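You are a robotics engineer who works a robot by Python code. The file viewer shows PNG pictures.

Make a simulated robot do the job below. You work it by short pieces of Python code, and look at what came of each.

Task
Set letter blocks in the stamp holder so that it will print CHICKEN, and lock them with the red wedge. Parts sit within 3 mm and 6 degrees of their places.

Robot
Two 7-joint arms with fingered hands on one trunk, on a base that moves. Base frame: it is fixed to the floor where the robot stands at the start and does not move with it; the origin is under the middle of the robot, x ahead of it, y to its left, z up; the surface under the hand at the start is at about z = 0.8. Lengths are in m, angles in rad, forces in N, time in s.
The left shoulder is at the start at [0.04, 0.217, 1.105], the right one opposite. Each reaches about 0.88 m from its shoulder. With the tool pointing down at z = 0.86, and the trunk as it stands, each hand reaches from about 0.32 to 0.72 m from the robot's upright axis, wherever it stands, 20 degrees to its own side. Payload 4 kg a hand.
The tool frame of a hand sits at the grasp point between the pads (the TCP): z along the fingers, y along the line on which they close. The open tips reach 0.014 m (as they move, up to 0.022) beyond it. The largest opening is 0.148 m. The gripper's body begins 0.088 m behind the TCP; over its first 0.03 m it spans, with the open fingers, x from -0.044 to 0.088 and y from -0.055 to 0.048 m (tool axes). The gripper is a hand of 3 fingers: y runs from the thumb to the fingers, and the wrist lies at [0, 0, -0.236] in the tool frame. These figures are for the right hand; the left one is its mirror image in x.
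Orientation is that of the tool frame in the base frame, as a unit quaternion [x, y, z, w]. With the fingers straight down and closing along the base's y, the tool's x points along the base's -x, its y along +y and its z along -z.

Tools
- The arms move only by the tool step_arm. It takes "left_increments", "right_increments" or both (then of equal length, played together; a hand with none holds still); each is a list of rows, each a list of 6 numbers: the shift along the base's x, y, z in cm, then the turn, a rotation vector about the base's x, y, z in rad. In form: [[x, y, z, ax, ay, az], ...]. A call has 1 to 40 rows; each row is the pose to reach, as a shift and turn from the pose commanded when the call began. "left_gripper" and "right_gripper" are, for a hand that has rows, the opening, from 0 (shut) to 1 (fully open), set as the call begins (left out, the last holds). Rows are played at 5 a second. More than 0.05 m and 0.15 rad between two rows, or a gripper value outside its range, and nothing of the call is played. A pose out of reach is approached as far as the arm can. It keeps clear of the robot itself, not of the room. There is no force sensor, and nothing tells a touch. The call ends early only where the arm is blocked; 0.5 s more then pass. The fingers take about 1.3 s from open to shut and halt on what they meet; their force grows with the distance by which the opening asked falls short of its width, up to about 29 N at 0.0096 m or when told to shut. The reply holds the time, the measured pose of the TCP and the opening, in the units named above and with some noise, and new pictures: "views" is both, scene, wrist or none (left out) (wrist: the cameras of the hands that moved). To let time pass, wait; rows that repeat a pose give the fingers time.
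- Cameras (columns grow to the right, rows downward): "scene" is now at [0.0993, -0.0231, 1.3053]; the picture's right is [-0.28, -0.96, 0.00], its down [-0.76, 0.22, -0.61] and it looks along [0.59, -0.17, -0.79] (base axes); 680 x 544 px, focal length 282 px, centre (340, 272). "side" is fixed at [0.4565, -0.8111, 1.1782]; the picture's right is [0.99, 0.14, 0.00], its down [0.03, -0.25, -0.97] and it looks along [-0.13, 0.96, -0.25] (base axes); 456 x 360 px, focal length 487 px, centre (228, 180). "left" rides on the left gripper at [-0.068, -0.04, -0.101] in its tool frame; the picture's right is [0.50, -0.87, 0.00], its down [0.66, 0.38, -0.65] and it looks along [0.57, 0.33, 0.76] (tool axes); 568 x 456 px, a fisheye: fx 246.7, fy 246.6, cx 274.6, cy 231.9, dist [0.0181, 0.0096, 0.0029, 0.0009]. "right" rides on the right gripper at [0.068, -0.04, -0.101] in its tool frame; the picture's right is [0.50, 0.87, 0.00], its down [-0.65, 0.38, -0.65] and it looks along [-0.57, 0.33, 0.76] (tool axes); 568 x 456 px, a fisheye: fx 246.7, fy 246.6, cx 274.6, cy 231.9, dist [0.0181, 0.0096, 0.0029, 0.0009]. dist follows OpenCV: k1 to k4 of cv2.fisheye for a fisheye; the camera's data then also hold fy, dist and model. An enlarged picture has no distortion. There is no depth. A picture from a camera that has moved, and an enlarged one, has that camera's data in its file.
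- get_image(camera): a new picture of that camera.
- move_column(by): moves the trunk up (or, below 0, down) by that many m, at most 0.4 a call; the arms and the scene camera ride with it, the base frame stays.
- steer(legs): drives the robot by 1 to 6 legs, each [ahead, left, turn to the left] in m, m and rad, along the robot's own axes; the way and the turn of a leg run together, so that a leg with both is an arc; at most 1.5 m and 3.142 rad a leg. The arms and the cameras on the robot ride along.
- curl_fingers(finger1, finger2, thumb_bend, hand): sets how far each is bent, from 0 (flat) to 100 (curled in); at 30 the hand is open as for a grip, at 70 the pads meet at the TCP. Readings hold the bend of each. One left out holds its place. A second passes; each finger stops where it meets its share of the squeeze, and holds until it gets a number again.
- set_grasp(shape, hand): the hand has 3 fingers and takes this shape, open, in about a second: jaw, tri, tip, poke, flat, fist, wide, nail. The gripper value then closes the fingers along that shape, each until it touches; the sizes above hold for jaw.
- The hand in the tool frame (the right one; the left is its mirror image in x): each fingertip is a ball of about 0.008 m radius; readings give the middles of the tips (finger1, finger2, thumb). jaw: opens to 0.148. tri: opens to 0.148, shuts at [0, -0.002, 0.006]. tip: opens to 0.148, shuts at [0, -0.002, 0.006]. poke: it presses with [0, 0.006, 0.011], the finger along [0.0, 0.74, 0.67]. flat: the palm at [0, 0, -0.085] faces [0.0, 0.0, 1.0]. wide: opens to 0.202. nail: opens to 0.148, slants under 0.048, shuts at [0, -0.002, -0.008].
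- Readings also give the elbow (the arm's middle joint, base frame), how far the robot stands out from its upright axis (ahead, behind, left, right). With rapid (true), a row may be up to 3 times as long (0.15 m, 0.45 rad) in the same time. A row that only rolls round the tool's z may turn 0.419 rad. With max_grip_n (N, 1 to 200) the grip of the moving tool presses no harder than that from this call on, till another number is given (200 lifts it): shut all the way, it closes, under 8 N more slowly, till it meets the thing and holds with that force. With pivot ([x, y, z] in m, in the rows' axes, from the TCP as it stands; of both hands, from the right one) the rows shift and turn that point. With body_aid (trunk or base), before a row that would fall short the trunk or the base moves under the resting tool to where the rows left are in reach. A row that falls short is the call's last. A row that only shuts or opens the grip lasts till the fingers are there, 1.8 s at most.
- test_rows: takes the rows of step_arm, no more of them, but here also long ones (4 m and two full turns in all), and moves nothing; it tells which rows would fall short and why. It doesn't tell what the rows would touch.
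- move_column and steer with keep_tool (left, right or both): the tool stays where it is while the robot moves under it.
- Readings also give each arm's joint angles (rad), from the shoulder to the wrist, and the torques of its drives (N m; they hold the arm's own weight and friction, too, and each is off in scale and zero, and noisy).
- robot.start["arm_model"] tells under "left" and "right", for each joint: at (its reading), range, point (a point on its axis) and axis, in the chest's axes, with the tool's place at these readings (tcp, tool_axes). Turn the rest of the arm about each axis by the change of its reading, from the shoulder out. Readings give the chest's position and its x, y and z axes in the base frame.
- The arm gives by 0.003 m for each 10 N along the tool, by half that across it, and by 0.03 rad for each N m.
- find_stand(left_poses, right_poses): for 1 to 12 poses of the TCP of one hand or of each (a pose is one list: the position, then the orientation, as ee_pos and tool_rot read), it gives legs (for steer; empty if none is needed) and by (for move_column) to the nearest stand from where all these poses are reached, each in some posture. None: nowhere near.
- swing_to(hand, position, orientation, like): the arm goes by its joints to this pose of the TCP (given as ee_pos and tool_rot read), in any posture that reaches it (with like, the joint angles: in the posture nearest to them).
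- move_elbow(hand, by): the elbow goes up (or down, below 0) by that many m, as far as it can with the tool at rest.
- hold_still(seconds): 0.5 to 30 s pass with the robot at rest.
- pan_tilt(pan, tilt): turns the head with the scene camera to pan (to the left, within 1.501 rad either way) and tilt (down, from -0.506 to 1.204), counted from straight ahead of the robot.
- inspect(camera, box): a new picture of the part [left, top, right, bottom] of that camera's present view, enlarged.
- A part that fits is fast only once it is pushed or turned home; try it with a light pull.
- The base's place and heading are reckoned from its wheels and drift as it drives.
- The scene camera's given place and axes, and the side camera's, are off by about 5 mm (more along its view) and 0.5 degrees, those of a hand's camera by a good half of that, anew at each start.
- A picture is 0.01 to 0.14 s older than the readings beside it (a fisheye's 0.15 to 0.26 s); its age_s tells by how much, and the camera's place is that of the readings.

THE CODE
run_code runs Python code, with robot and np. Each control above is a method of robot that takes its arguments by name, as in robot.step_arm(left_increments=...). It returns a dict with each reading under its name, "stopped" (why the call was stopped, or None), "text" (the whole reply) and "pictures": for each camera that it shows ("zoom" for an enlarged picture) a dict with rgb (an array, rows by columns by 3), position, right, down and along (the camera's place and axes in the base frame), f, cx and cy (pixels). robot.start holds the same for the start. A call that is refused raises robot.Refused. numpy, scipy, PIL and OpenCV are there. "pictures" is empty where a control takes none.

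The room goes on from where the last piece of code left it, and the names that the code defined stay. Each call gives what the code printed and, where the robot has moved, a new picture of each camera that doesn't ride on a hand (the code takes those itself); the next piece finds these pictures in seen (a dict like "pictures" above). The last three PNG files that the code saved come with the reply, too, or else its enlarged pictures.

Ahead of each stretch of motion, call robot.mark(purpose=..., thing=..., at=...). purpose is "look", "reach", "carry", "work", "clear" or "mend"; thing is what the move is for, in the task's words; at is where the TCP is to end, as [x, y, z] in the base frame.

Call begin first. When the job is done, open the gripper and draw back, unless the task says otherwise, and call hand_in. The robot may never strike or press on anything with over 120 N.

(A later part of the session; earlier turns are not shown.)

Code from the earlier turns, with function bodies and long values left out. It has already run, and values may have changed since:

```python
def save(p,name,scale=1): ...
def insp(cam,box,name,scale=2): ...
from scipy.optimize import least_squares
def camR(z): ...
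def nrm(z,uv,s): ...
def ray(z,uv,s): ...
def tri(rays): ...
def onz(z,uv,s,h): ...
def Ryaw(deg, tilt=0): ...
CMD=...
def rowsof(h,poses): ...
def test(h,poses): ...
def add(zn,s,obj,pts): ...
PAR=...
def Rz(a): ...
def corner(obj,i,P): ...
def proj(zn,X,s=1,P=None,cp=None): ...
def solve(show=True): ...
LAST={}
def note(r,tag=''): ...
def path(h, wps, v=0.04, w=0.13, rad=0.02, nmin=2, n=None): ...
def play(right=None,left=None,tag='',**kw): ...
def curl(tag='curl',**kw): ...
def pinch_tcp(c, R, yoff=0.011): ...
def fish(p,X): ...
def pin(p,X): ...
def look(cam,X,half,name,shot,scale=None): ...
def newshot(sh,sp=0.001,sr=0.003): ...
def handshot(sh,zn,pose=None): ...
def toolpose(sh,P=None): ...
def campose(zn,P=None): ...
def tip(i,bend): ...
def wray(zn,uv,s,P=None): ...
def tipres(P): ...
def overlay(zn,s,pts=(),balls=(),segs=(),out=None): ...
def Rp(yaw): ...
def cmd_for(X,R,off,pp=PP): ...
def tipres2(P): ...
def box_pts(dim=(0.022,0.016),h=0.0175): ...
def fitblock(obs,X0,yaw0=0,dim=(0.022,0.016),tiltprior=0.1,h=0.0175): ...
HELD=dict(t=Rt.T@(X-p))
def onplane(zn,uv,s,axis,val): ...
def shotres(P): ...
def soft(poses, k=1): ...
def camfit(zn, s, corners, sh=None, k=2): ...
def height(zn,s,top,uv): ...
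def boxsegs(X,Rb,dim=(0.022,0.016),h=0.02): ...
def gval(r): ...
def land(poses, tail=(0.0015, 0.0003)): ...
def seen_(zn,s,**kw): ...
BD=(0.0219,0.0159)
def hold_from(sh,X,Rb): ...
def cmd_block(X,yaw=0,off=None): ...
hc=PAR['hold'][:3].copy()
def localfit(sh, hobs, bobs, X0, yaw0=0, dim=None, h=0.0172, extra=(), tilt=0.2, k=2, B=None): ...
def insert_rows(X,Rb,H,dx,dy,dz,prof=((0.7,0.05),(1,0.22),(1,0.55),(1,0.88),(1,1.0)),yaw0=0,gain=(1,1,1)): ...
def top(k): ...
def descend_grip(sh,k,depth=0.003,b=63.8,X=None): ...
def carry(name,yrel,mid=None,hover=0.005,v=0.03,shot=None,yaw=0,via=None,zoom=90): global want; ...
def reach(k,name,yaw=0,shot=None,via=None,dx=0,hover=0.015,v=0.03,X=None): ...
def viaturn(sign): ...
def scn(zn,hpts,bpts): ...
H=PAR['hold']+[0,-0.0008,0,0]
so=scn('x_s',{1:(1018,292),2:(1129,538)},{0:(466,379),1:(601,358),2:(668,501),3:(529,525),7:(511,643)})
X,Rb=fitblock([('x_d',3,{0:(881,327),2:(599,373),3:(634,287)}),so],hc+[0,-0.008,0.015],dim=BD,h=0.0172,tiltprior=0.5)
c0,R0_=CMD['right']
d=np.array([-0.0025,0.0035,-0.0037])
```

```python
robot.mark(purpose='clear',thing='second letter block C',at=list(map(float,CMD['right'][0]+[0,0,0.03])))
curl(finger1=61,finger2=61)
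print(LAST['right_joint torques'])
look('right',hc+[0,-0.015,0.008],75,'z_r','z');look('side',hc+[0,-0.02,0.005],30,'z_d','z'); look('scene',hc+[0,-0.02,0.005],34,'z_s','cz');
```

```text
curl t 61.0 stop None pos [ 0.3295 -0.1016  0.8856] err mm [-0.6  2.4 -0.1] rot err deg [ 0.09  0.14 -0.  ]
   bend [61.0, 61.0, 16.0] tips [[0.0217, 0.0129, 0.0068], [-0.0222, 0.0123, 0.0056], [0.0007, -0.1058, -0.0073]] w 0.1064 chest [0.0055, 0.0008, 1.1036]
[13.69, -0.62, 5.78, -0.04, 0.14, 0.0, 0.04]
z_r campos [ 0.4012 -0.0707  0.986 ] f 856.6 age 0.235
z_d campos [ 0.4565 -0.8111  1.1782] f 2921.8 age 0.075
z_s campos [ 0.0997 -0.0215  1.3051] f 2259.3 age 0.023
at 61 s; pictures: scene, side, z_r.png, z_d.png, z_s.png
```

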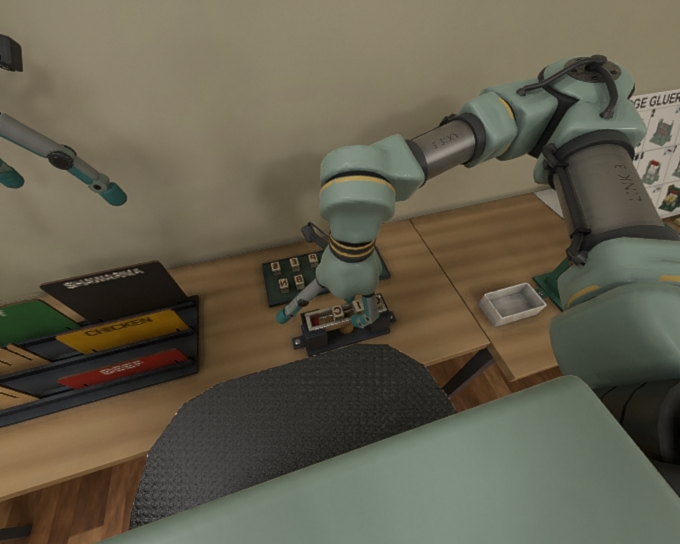

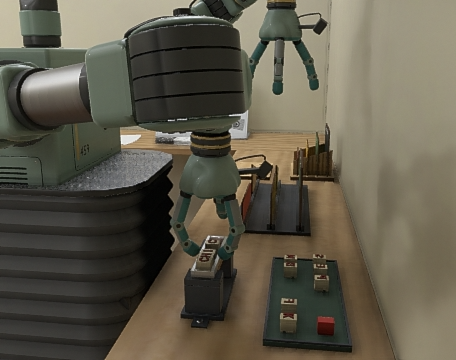

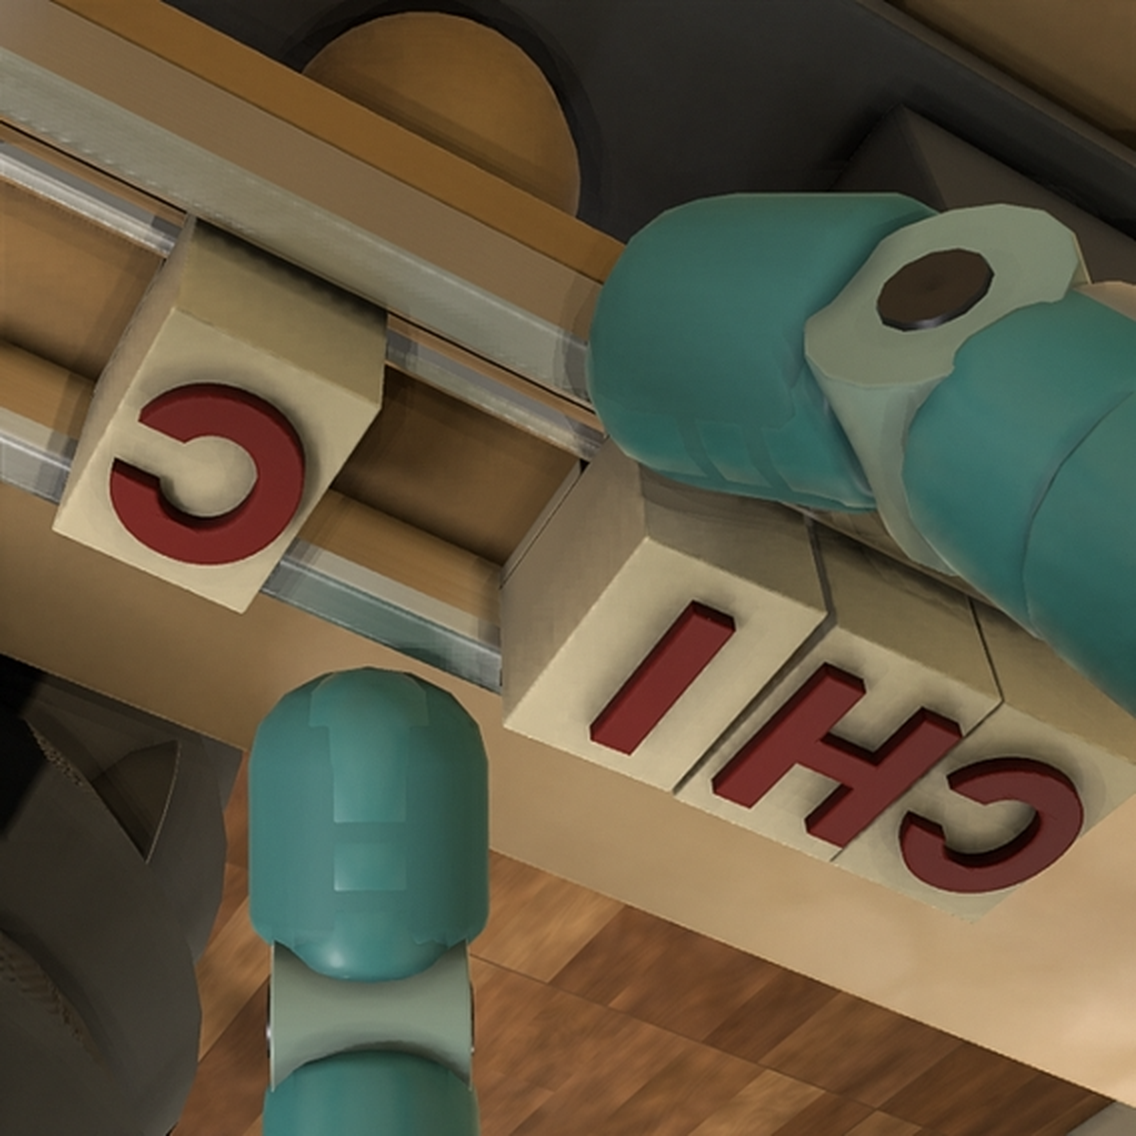

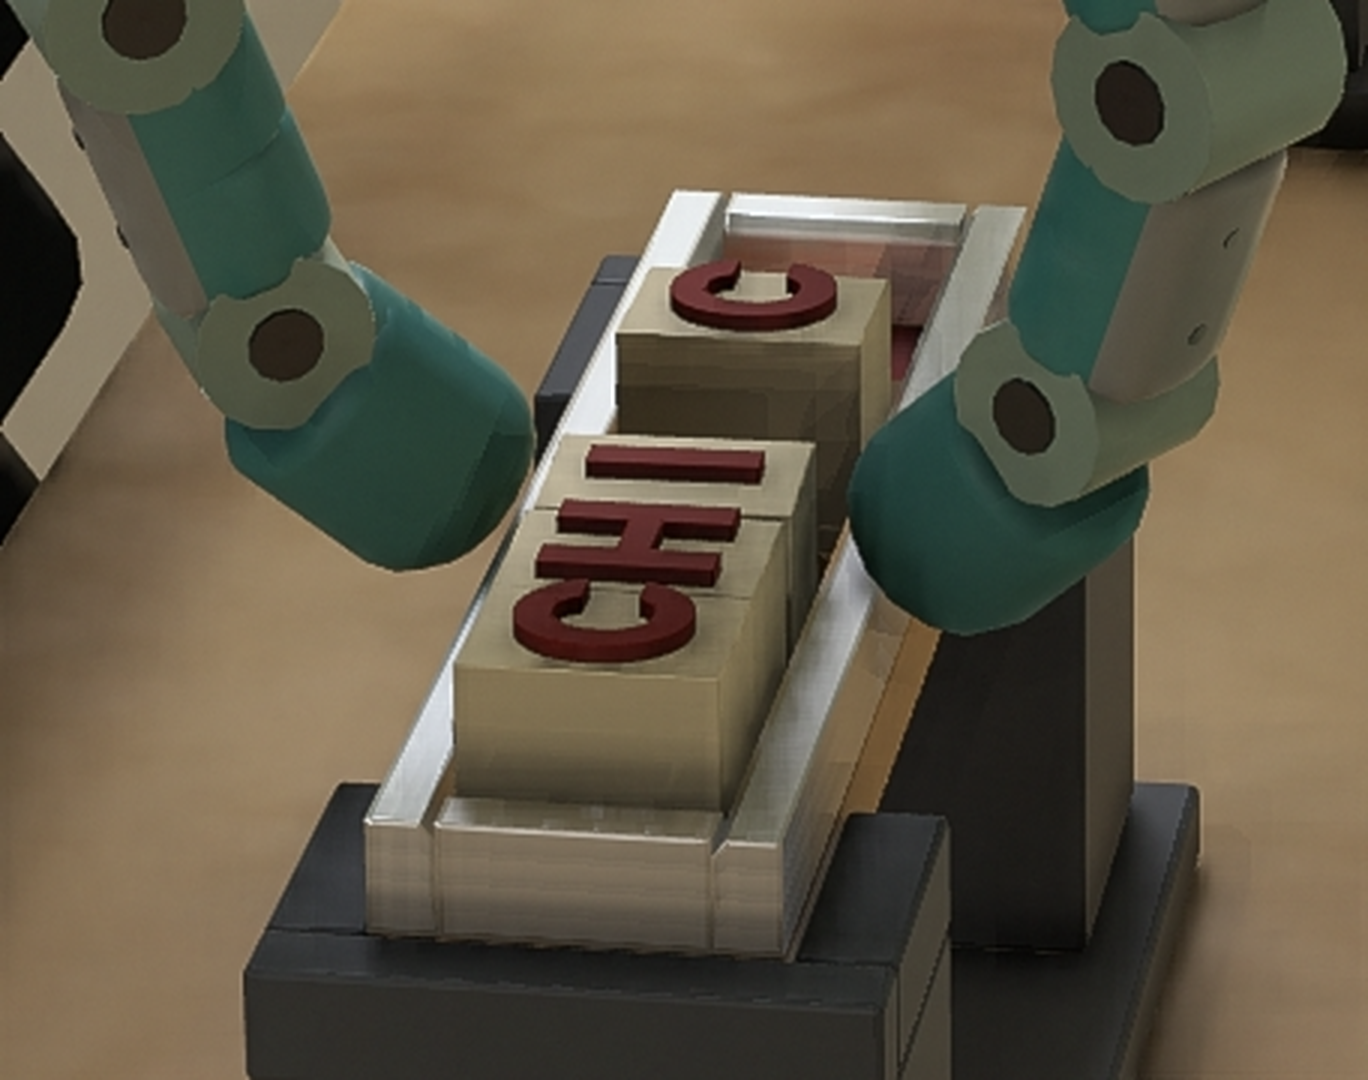

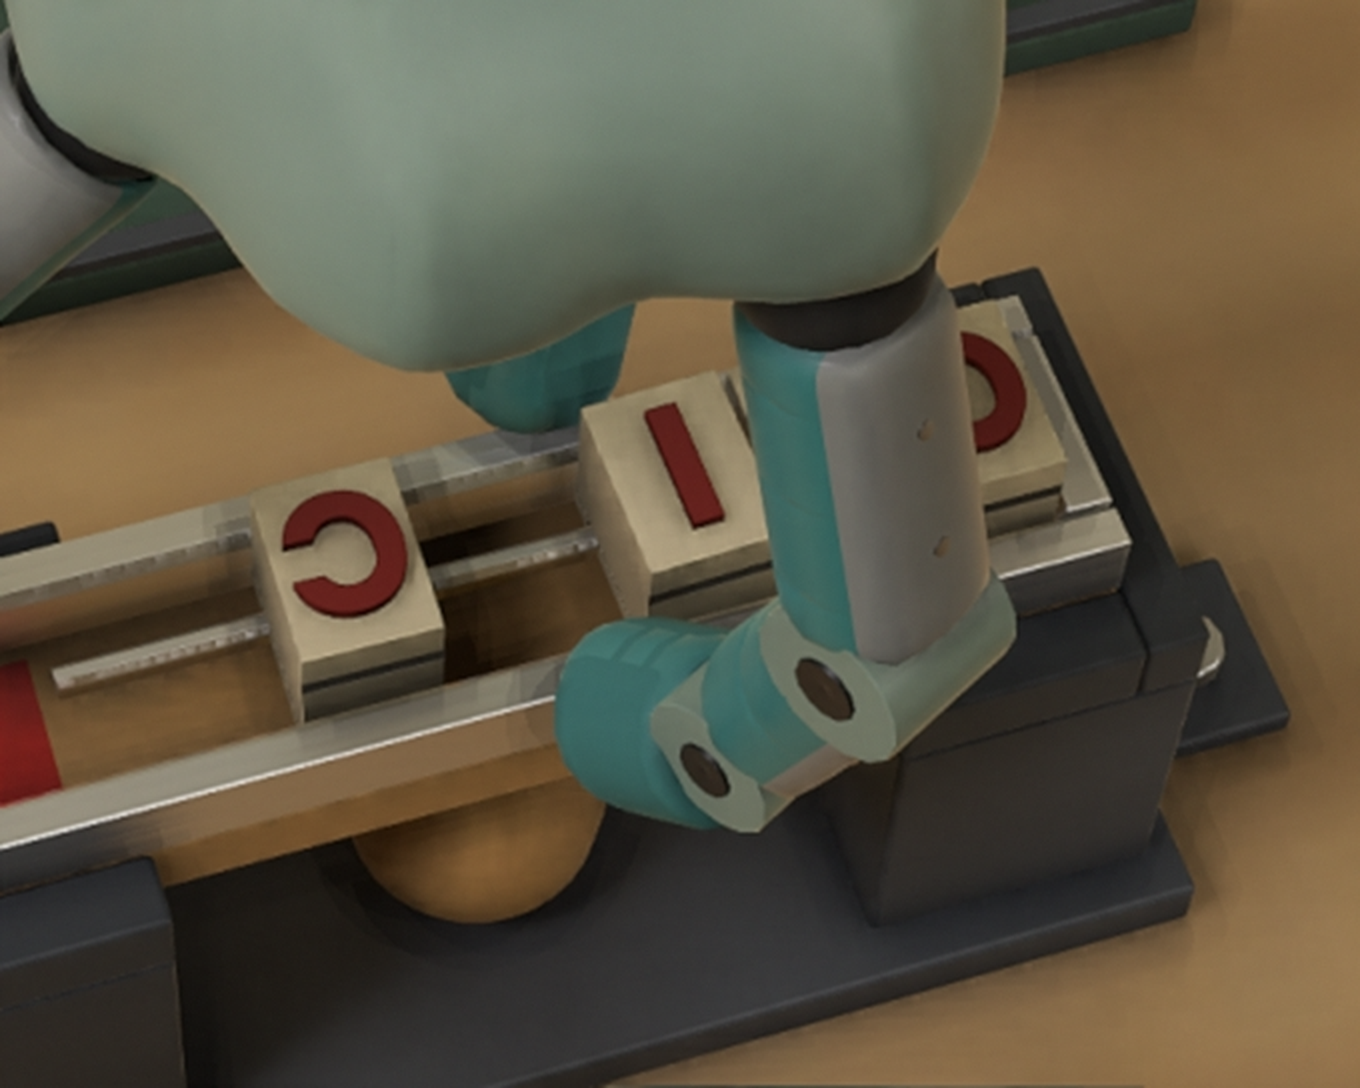

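```python
_play=play
def play(right=None,left=None,tag='',**kw):
    kw.setdefault('max_grip_n',5); return _play(right=right,left=left,tag=tag,**kw)
OFFT=np.r_[-0.0018,0.0011,0.0003,0.0,0.001,0.0]
reach('K','letter block K',yaw=180,shot='A')
```

```text
12 every row is in reach
right fingertips at the last pose, as now bent (base frame): [[0.477, -0.209, 0.826], [0.433, -0.209, 0.826], [0.456, -0.092, 0.846]]
overK t 64.5 stop None pos [ 0.4536 -0.1977  0.8477] err mm [-2.7  1.6  0.9] rot err deg [-0.13  0.36 -0.12]
   bend [61.0, 61.0, 16.0] tips [[0.0206, 0.012, 0.0055], [-0.0212, 0.0119, 0.0066], [-0.0007, -0.1096, -0.0108]] w 0.1098 chest [0.0056, 0.0004, 1.1036]
A_r campos [ 0.5237 -0.1633  0.9501] f 605.4 age 0.237
A_d campos [ 0.4565 -0.8111  1.1782] f 2921.8 age 0.077
A_s campos [ 0.0998 -0.022   1.3051] f 1707.0 age 0.024
at 64 s; pictures: scene, side, A_r.png, A_d.png, A_s.png
```

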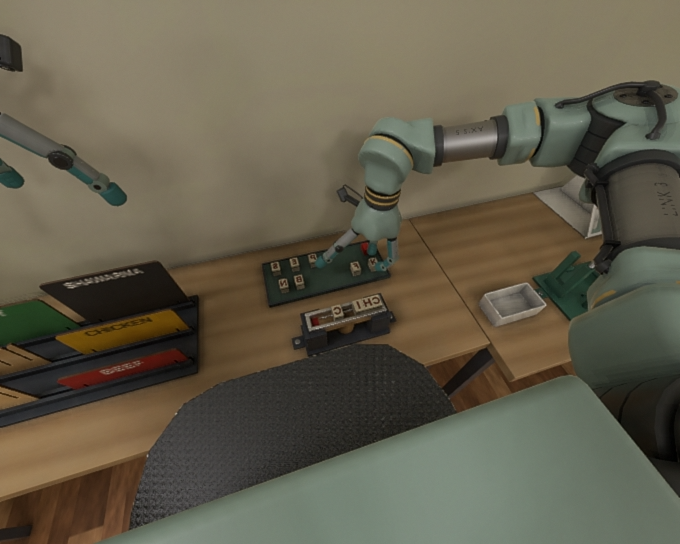

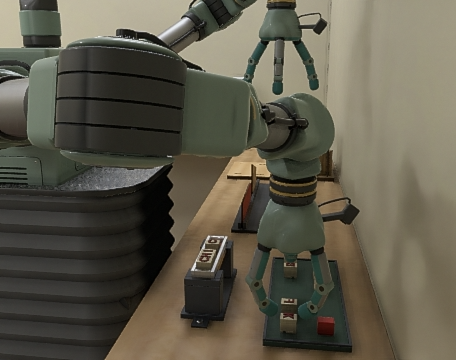

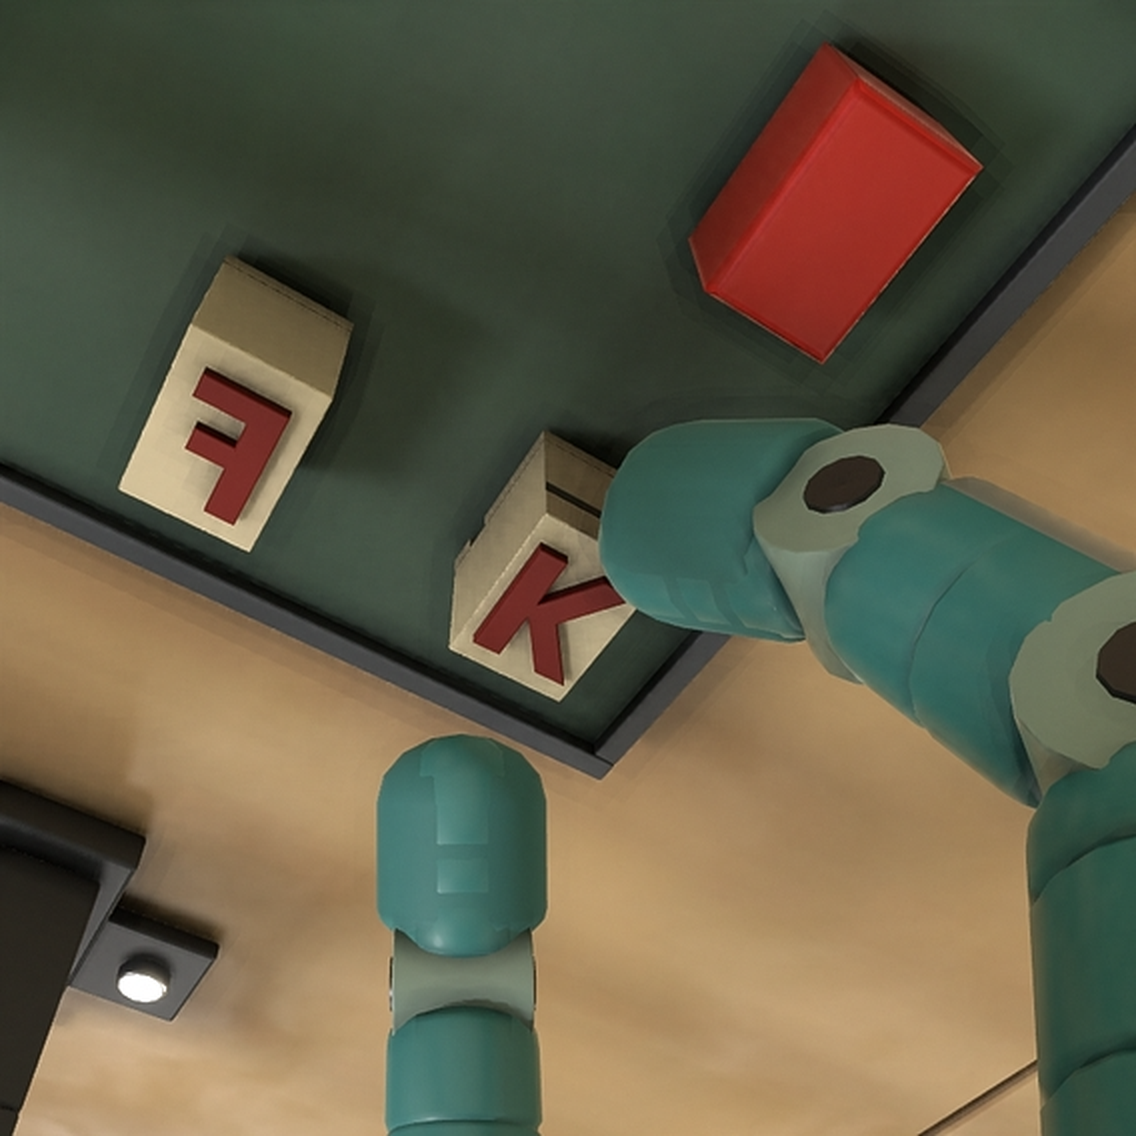

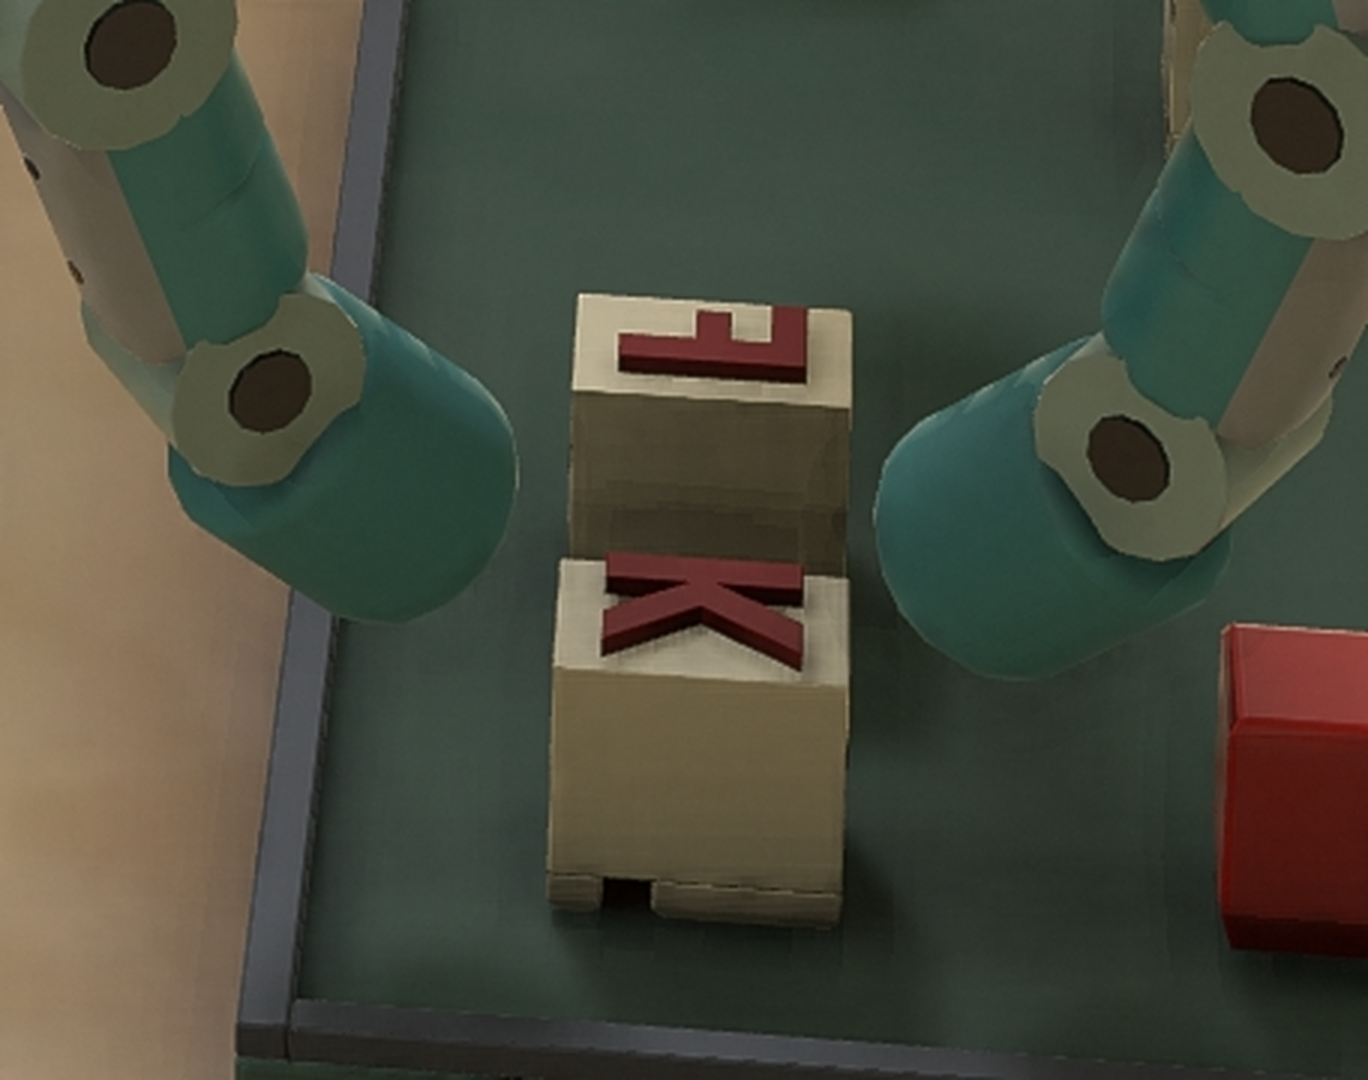

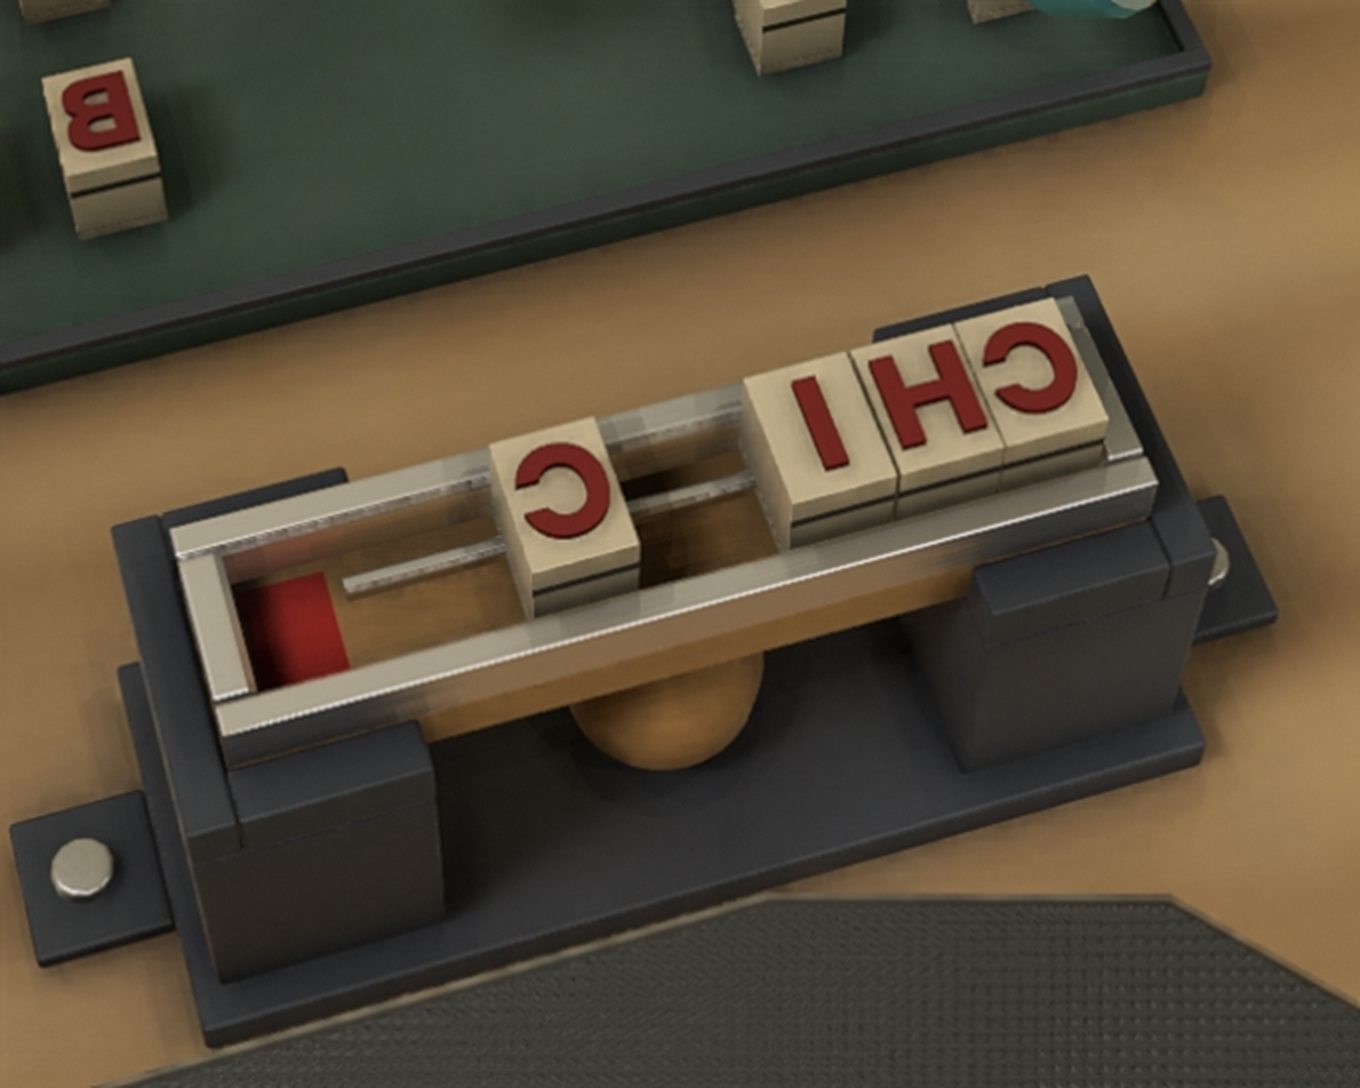

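```python
for k in ['T_t','T_u']: PAR.pop(k,None)
seen_('A_r',2,F={2:(249,551),3:(118,486),0:(191,323),1:(333,396)},K={2:(561,701),3:(448,648),0:(545,515)})
solve(['K','F','T_A','m_right','hold'])
def rowmeas(zn,hp,pts,z=0.0106):
    # places along the channel from one scene picture, against the holder's own corners
    def f(x):
        P=dict(PAR); P['hold']=PAR['hold']+[x[0],x[1],0,x[2]]
        return np.concatenate([proj(zn,corner('hold',i,P),2)-uv for i,uv in hp.items()]+[np.array(x)/[.002,.002,.01]*0.3])
    r=least_squares(f,np.zeros(3),x_scale=.001); Hh=PAR['hold']+[r.x[0],r.x[1],0,r.x[2]]
    print('holder shift',r.x*1000,'res',r.fun[:-3].round(0))
    for n,uv in pts.items(): print(n,(Rz(-Hh[3])@(onplane(zn,uv,2,2,Hh[2]+z)-Hh[:3])*1000).round(1)[:2],end='; ')
    print()
rowmeas('A_s',{0:(170,528),1:(1074,296),2:(1158,482),3:(222,737)},dict(C2fl=(489,442),C2fr=(595,418),C2nr=(640,543),C2nl=(531,570),Ifl=(743,379),Inl=(791,506),C1fr=(1056,297),C1nr=(1109,419)))
descend_grip('A','K',depth=0.0033,b=63.9)
look('right',top('K'),90,'B_r','B'); look('side',top('K'),30,'B_d','B');
```

```text
rms px 1.32 worst [('i_r', 'B', 2, array([ 5., -9.])), ('a_r', 'E', 2, array([6., 2.])), ('r1', 'I', 2, array([4., 5.])), ('r1', 'H', 2, array([-1.,  6.]))]
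hold [ 0.3297 -0.103   0.8713 -0.0011] +- [0.0003 0.0004 0.0006 0.0017]
F [ 0.4546 -0.1665 -0.0018] +- [0.0003 0.0003 0.0033]
K [ 0.4546 -0.2085 -0.0018] +- [0.0003 0.0003 0.0052]
m_right [-0.0009 -0.0025  0.0025 -0.0004  0.0006  0.0004] +- [0.0002 0.0003 0.0005 0.0012 0.0013 0.0015]
T_A [-0.0019  0.0016  0.0001 -0.0015  0.0044 -0.0006] +- [0.0005 0.0004 0.0004 0.0013 0.0014 0.0013]
holder shift [ 0.0075 -0.2521 -1.6704] res [ 1.  1. -2.  1. -0.  1.  2. -2.]
C2fl [11.7 23.4]; C2fr [11.1  7.6]; C2nr [-10.3   7.4]; C2nl [-10.   23.4]; Ifl [ 11.3 -15. ]; Inl [-10.8 -14.9]; C1fr [ 11.5 -64.1]; C1nr [-10.4 -63.7]; 
move [  0.3732  -0.3941 -15.2465]
atK t 65.7 stop None pos [ 0.4556 -0.1975  0.8314] err mm [-1.   2.2 -0.2] rot err deg [-0.13  0.36 -0.12]
   bend [61.0, 61.0, 16.0] tips [[0.0206, 0.012, 0.0055], [-0.0212, 0.0119, 0.0066], [-0.0007, -0.1096, -0.0108]] w 0.1098 chest [0.0056, 0.0005, 1.1036]
curl t 66.5 stop None pos [ 0.4556 -0.1973  0.8313] err mm [-1.   2.4 -0.3] rot err deg [-0.13  0.36 -0.12]
   bend [63.0, 63.0, 16.0] tips [[0.0187, 0.0102, 0.0066], [-0.019, 0.0107, 0.0063], [-0.0007, -0.1096, -0.0108]] w 0.108 chest [0.0056, 0.0004, 1.1036]
B_r campos [ 0.5247 -0.1633  0.9335] f 698.4 age 0.235
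B_d campos [ 0.4565 -0.8111  1.1782] f 2921.8 age 0.074
at 67 s; pictures: scene, side, B_r.png, B_d.png
```

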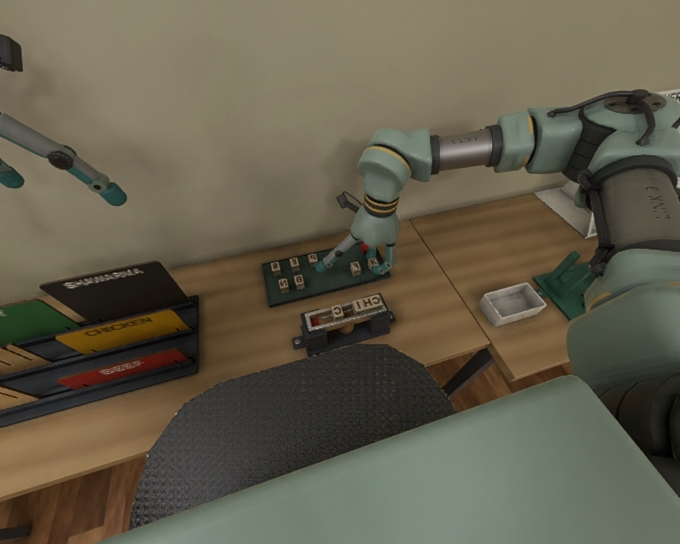

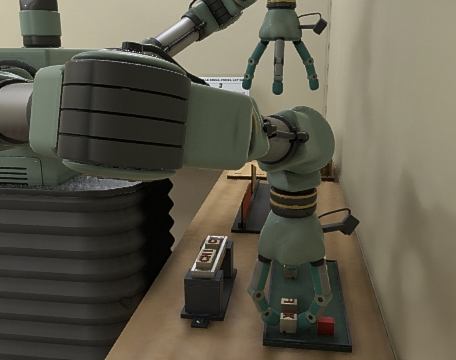

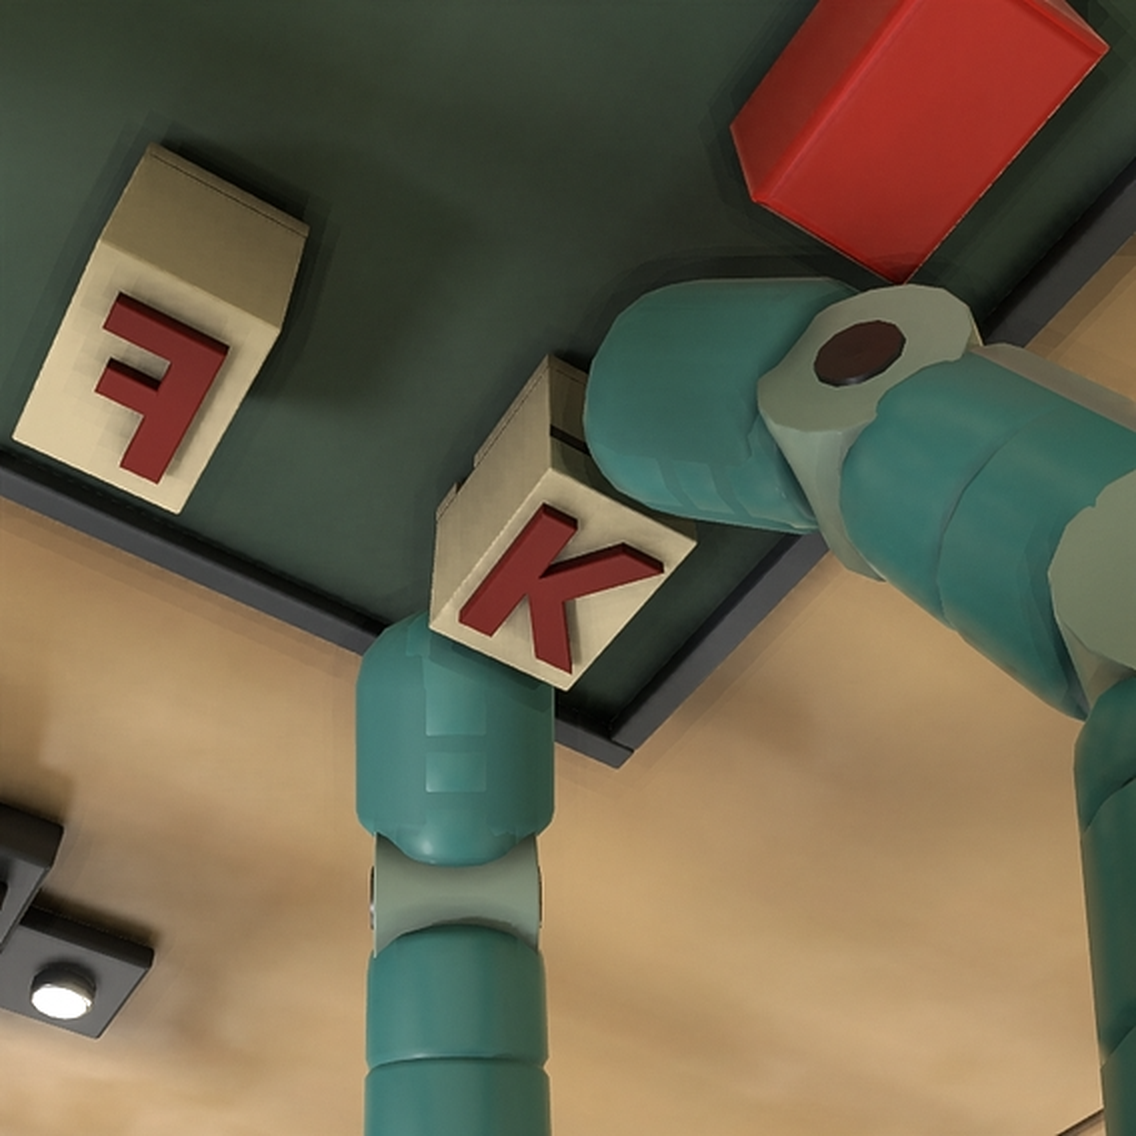

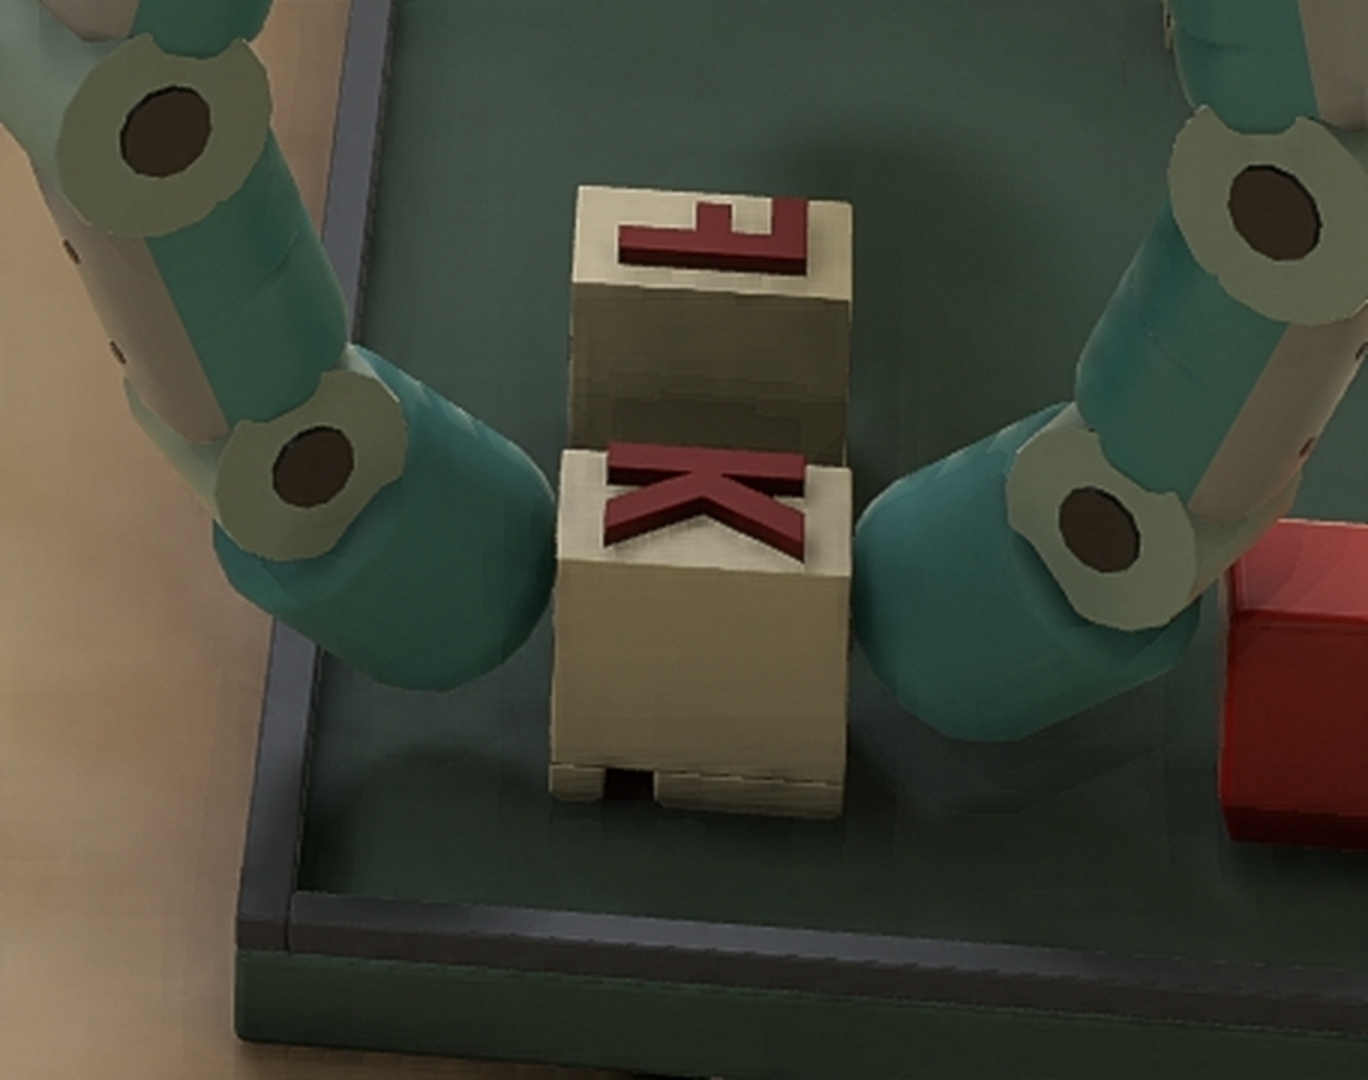

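```python
c0,R0_=CMD['right']
robot.mark(purpose='carry',thing='letter block K',at=[0.33,-0.078,0.887])
play(right=[(c0+[0,0,z],R0_) for z in (0.0,0.001,0.004,0.008)],tag='liftK')
look('right',top('K')+[0,0,0.008],90,'C_r','C'); look('side',top('K'),30,'C_d','C');
```

```text
liftK t 67.7 stop None pos [ 0.4545 -0.1974  0.8393] err mm [-2.1  2.3 -0.3] rot err deg [-0.13  0.35 -0.  ]
   bend [63.0, 63.0, 16.0] tips [[0.0187, 0.0102, 0.0066], [-0.019, 0.0107, 0.0063], [-0.0007, -0.1096, -0.0108]] w 0.1075 chest [0.0056, 0.0005, 1.1036]
C_r campos [ 0.5239 -0.163   0.9426] f 697.1 age 0.232
C_d campos [ 0.4565 -0.8111  1.1782] f 2921.8 age 0.072
at 68 s; pictures: scene, side, C_r.png, C_d.png
```

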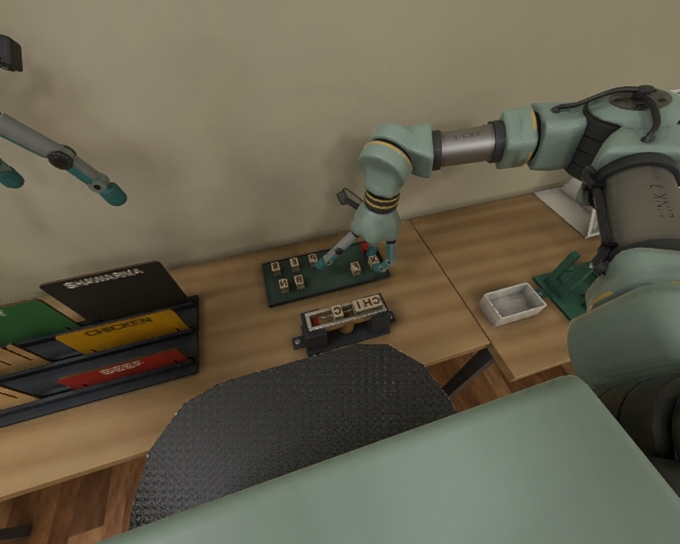

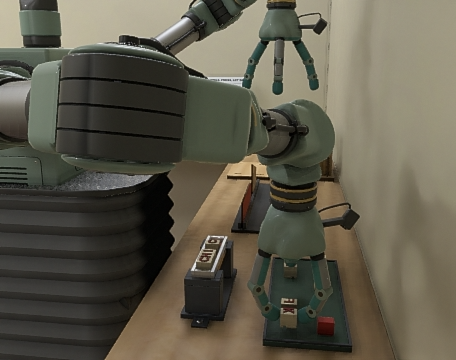

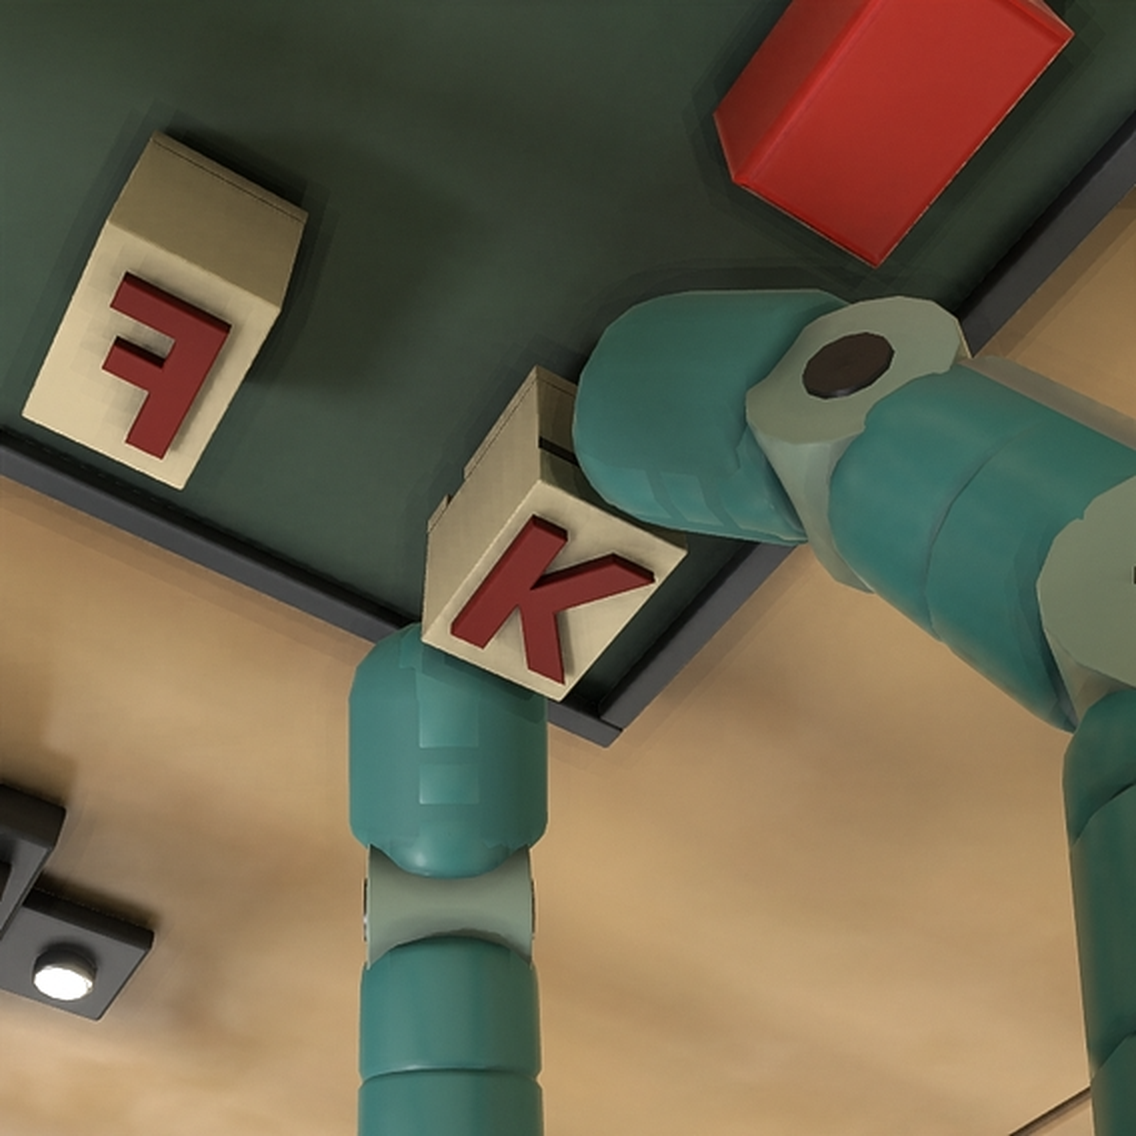

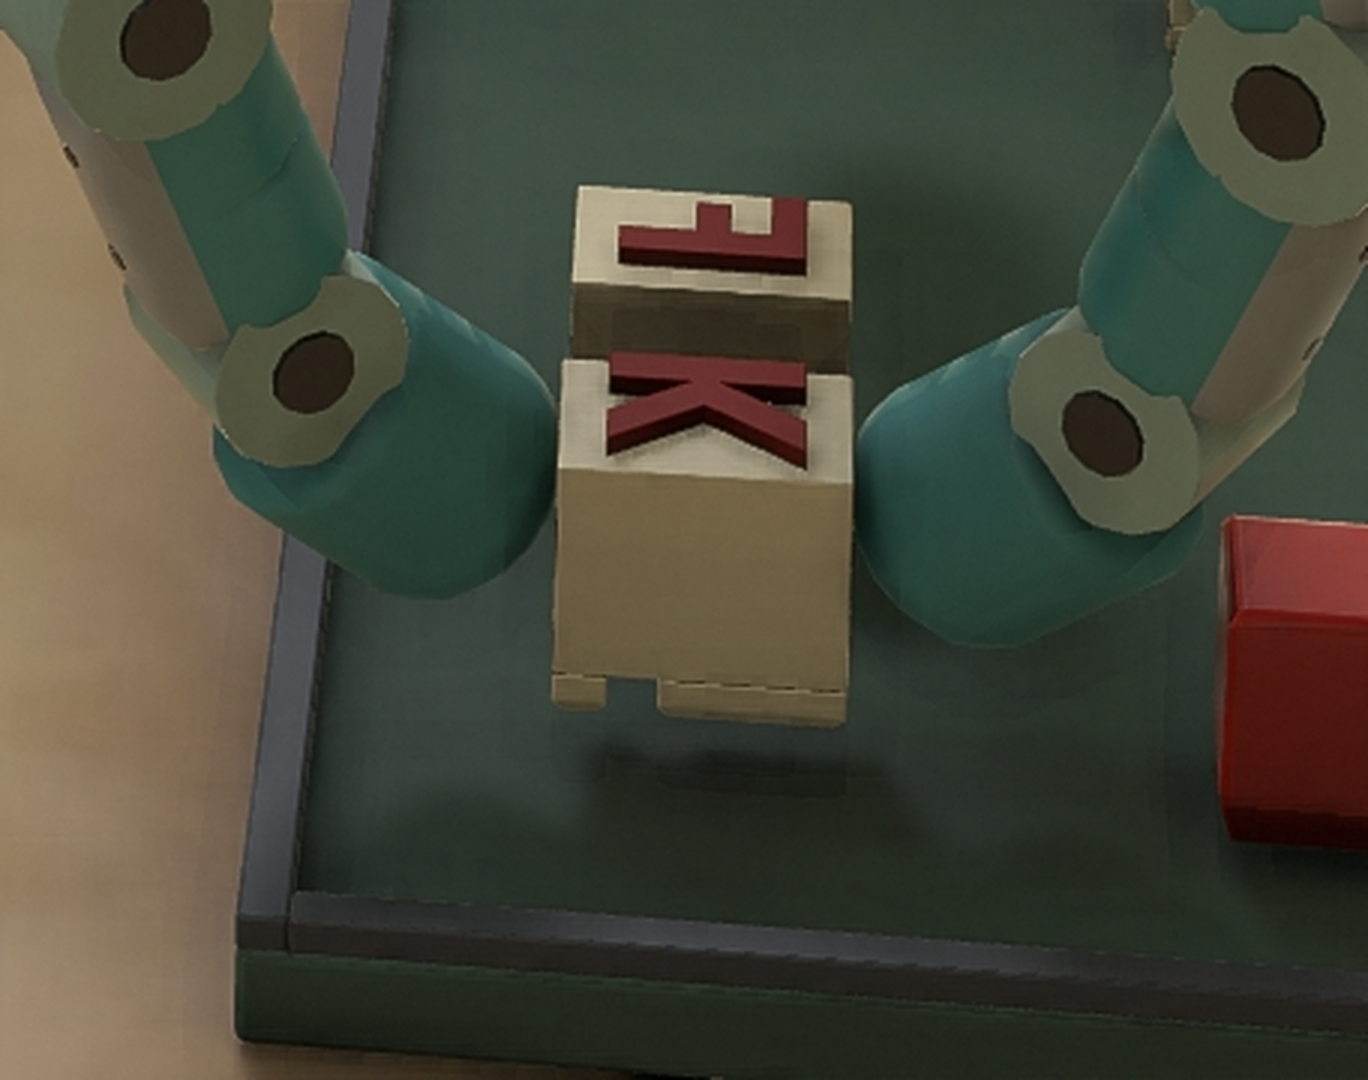

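```python
camfit('B_r',2,{('F',2):(178,514),('F',3):(11,437),('F',0):(100,236),('F',1):(281,330)},k=1)
X,Rb=fitblock([('B_r',2,{2:(566,690),3:(429,626),0:(550,468),1:(697,542),7:(436,521),4:(549,365)}),('B_d',3,{3:(562,450),2:(557,558),1:(851,577),0:(851,468),6:(550,763),5:(845,783)})],top('K'),dim=BD,h=0.0172)
hold_from('B',X,Rb); print(HELD['t']*1000)
hc=PAR['hold'][:3].copy(); OFFH=np.r_[-0.0018,0.001,0.0005,0.001,-0.001,-0.0005]
def via(c0,R0_,g,Rh):
    w=viaturn(-1)(c0-[0,0,0.008],R0_,g,Rh); return w
carry('letter block K',0.034,shot='D',yaw=np.pi,via=via,hover=0.005,zoom=100)
```

```text
shot B [-0.0019  0.0022 -0.0005 -0.0016  0.0053 -0.0015] res [ 0. -0.  1.  0. -1.  1. -0. -0.]
block top [ 0.4547 -0.2083  0.8285] rot deg [-0.  -0.3 -0. ] sd mm/deg [0.06 0.08 0.07] [0.4 0.2 0.3] res [ 1.  1. -1.  1. -1. -2.  1.  0.  2. -1. -1.  0.  0. -1. -2.  0. -0.  1. -0. -0.  1. -0. -1. -0.]
[ 0.045  10.888   2.0705]
31 right hand would fall short: row 28, 29, 30, 31, 32 (row 28: joint 7 at its end (1 is at the shoulder); short by 0.0 m and 0.262 rad; another posture of the arm reaches the last pose; with body_aid the robot looks for a place from which the rows are in reach)
right fingertips at the last pose, as now bent (base frame): [[0.311, -0.068, 0.878], [0.349, -0.069, 0.878], [0.329, -0.187, 0.901]]
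at 68 s; pictures: scene, side
```

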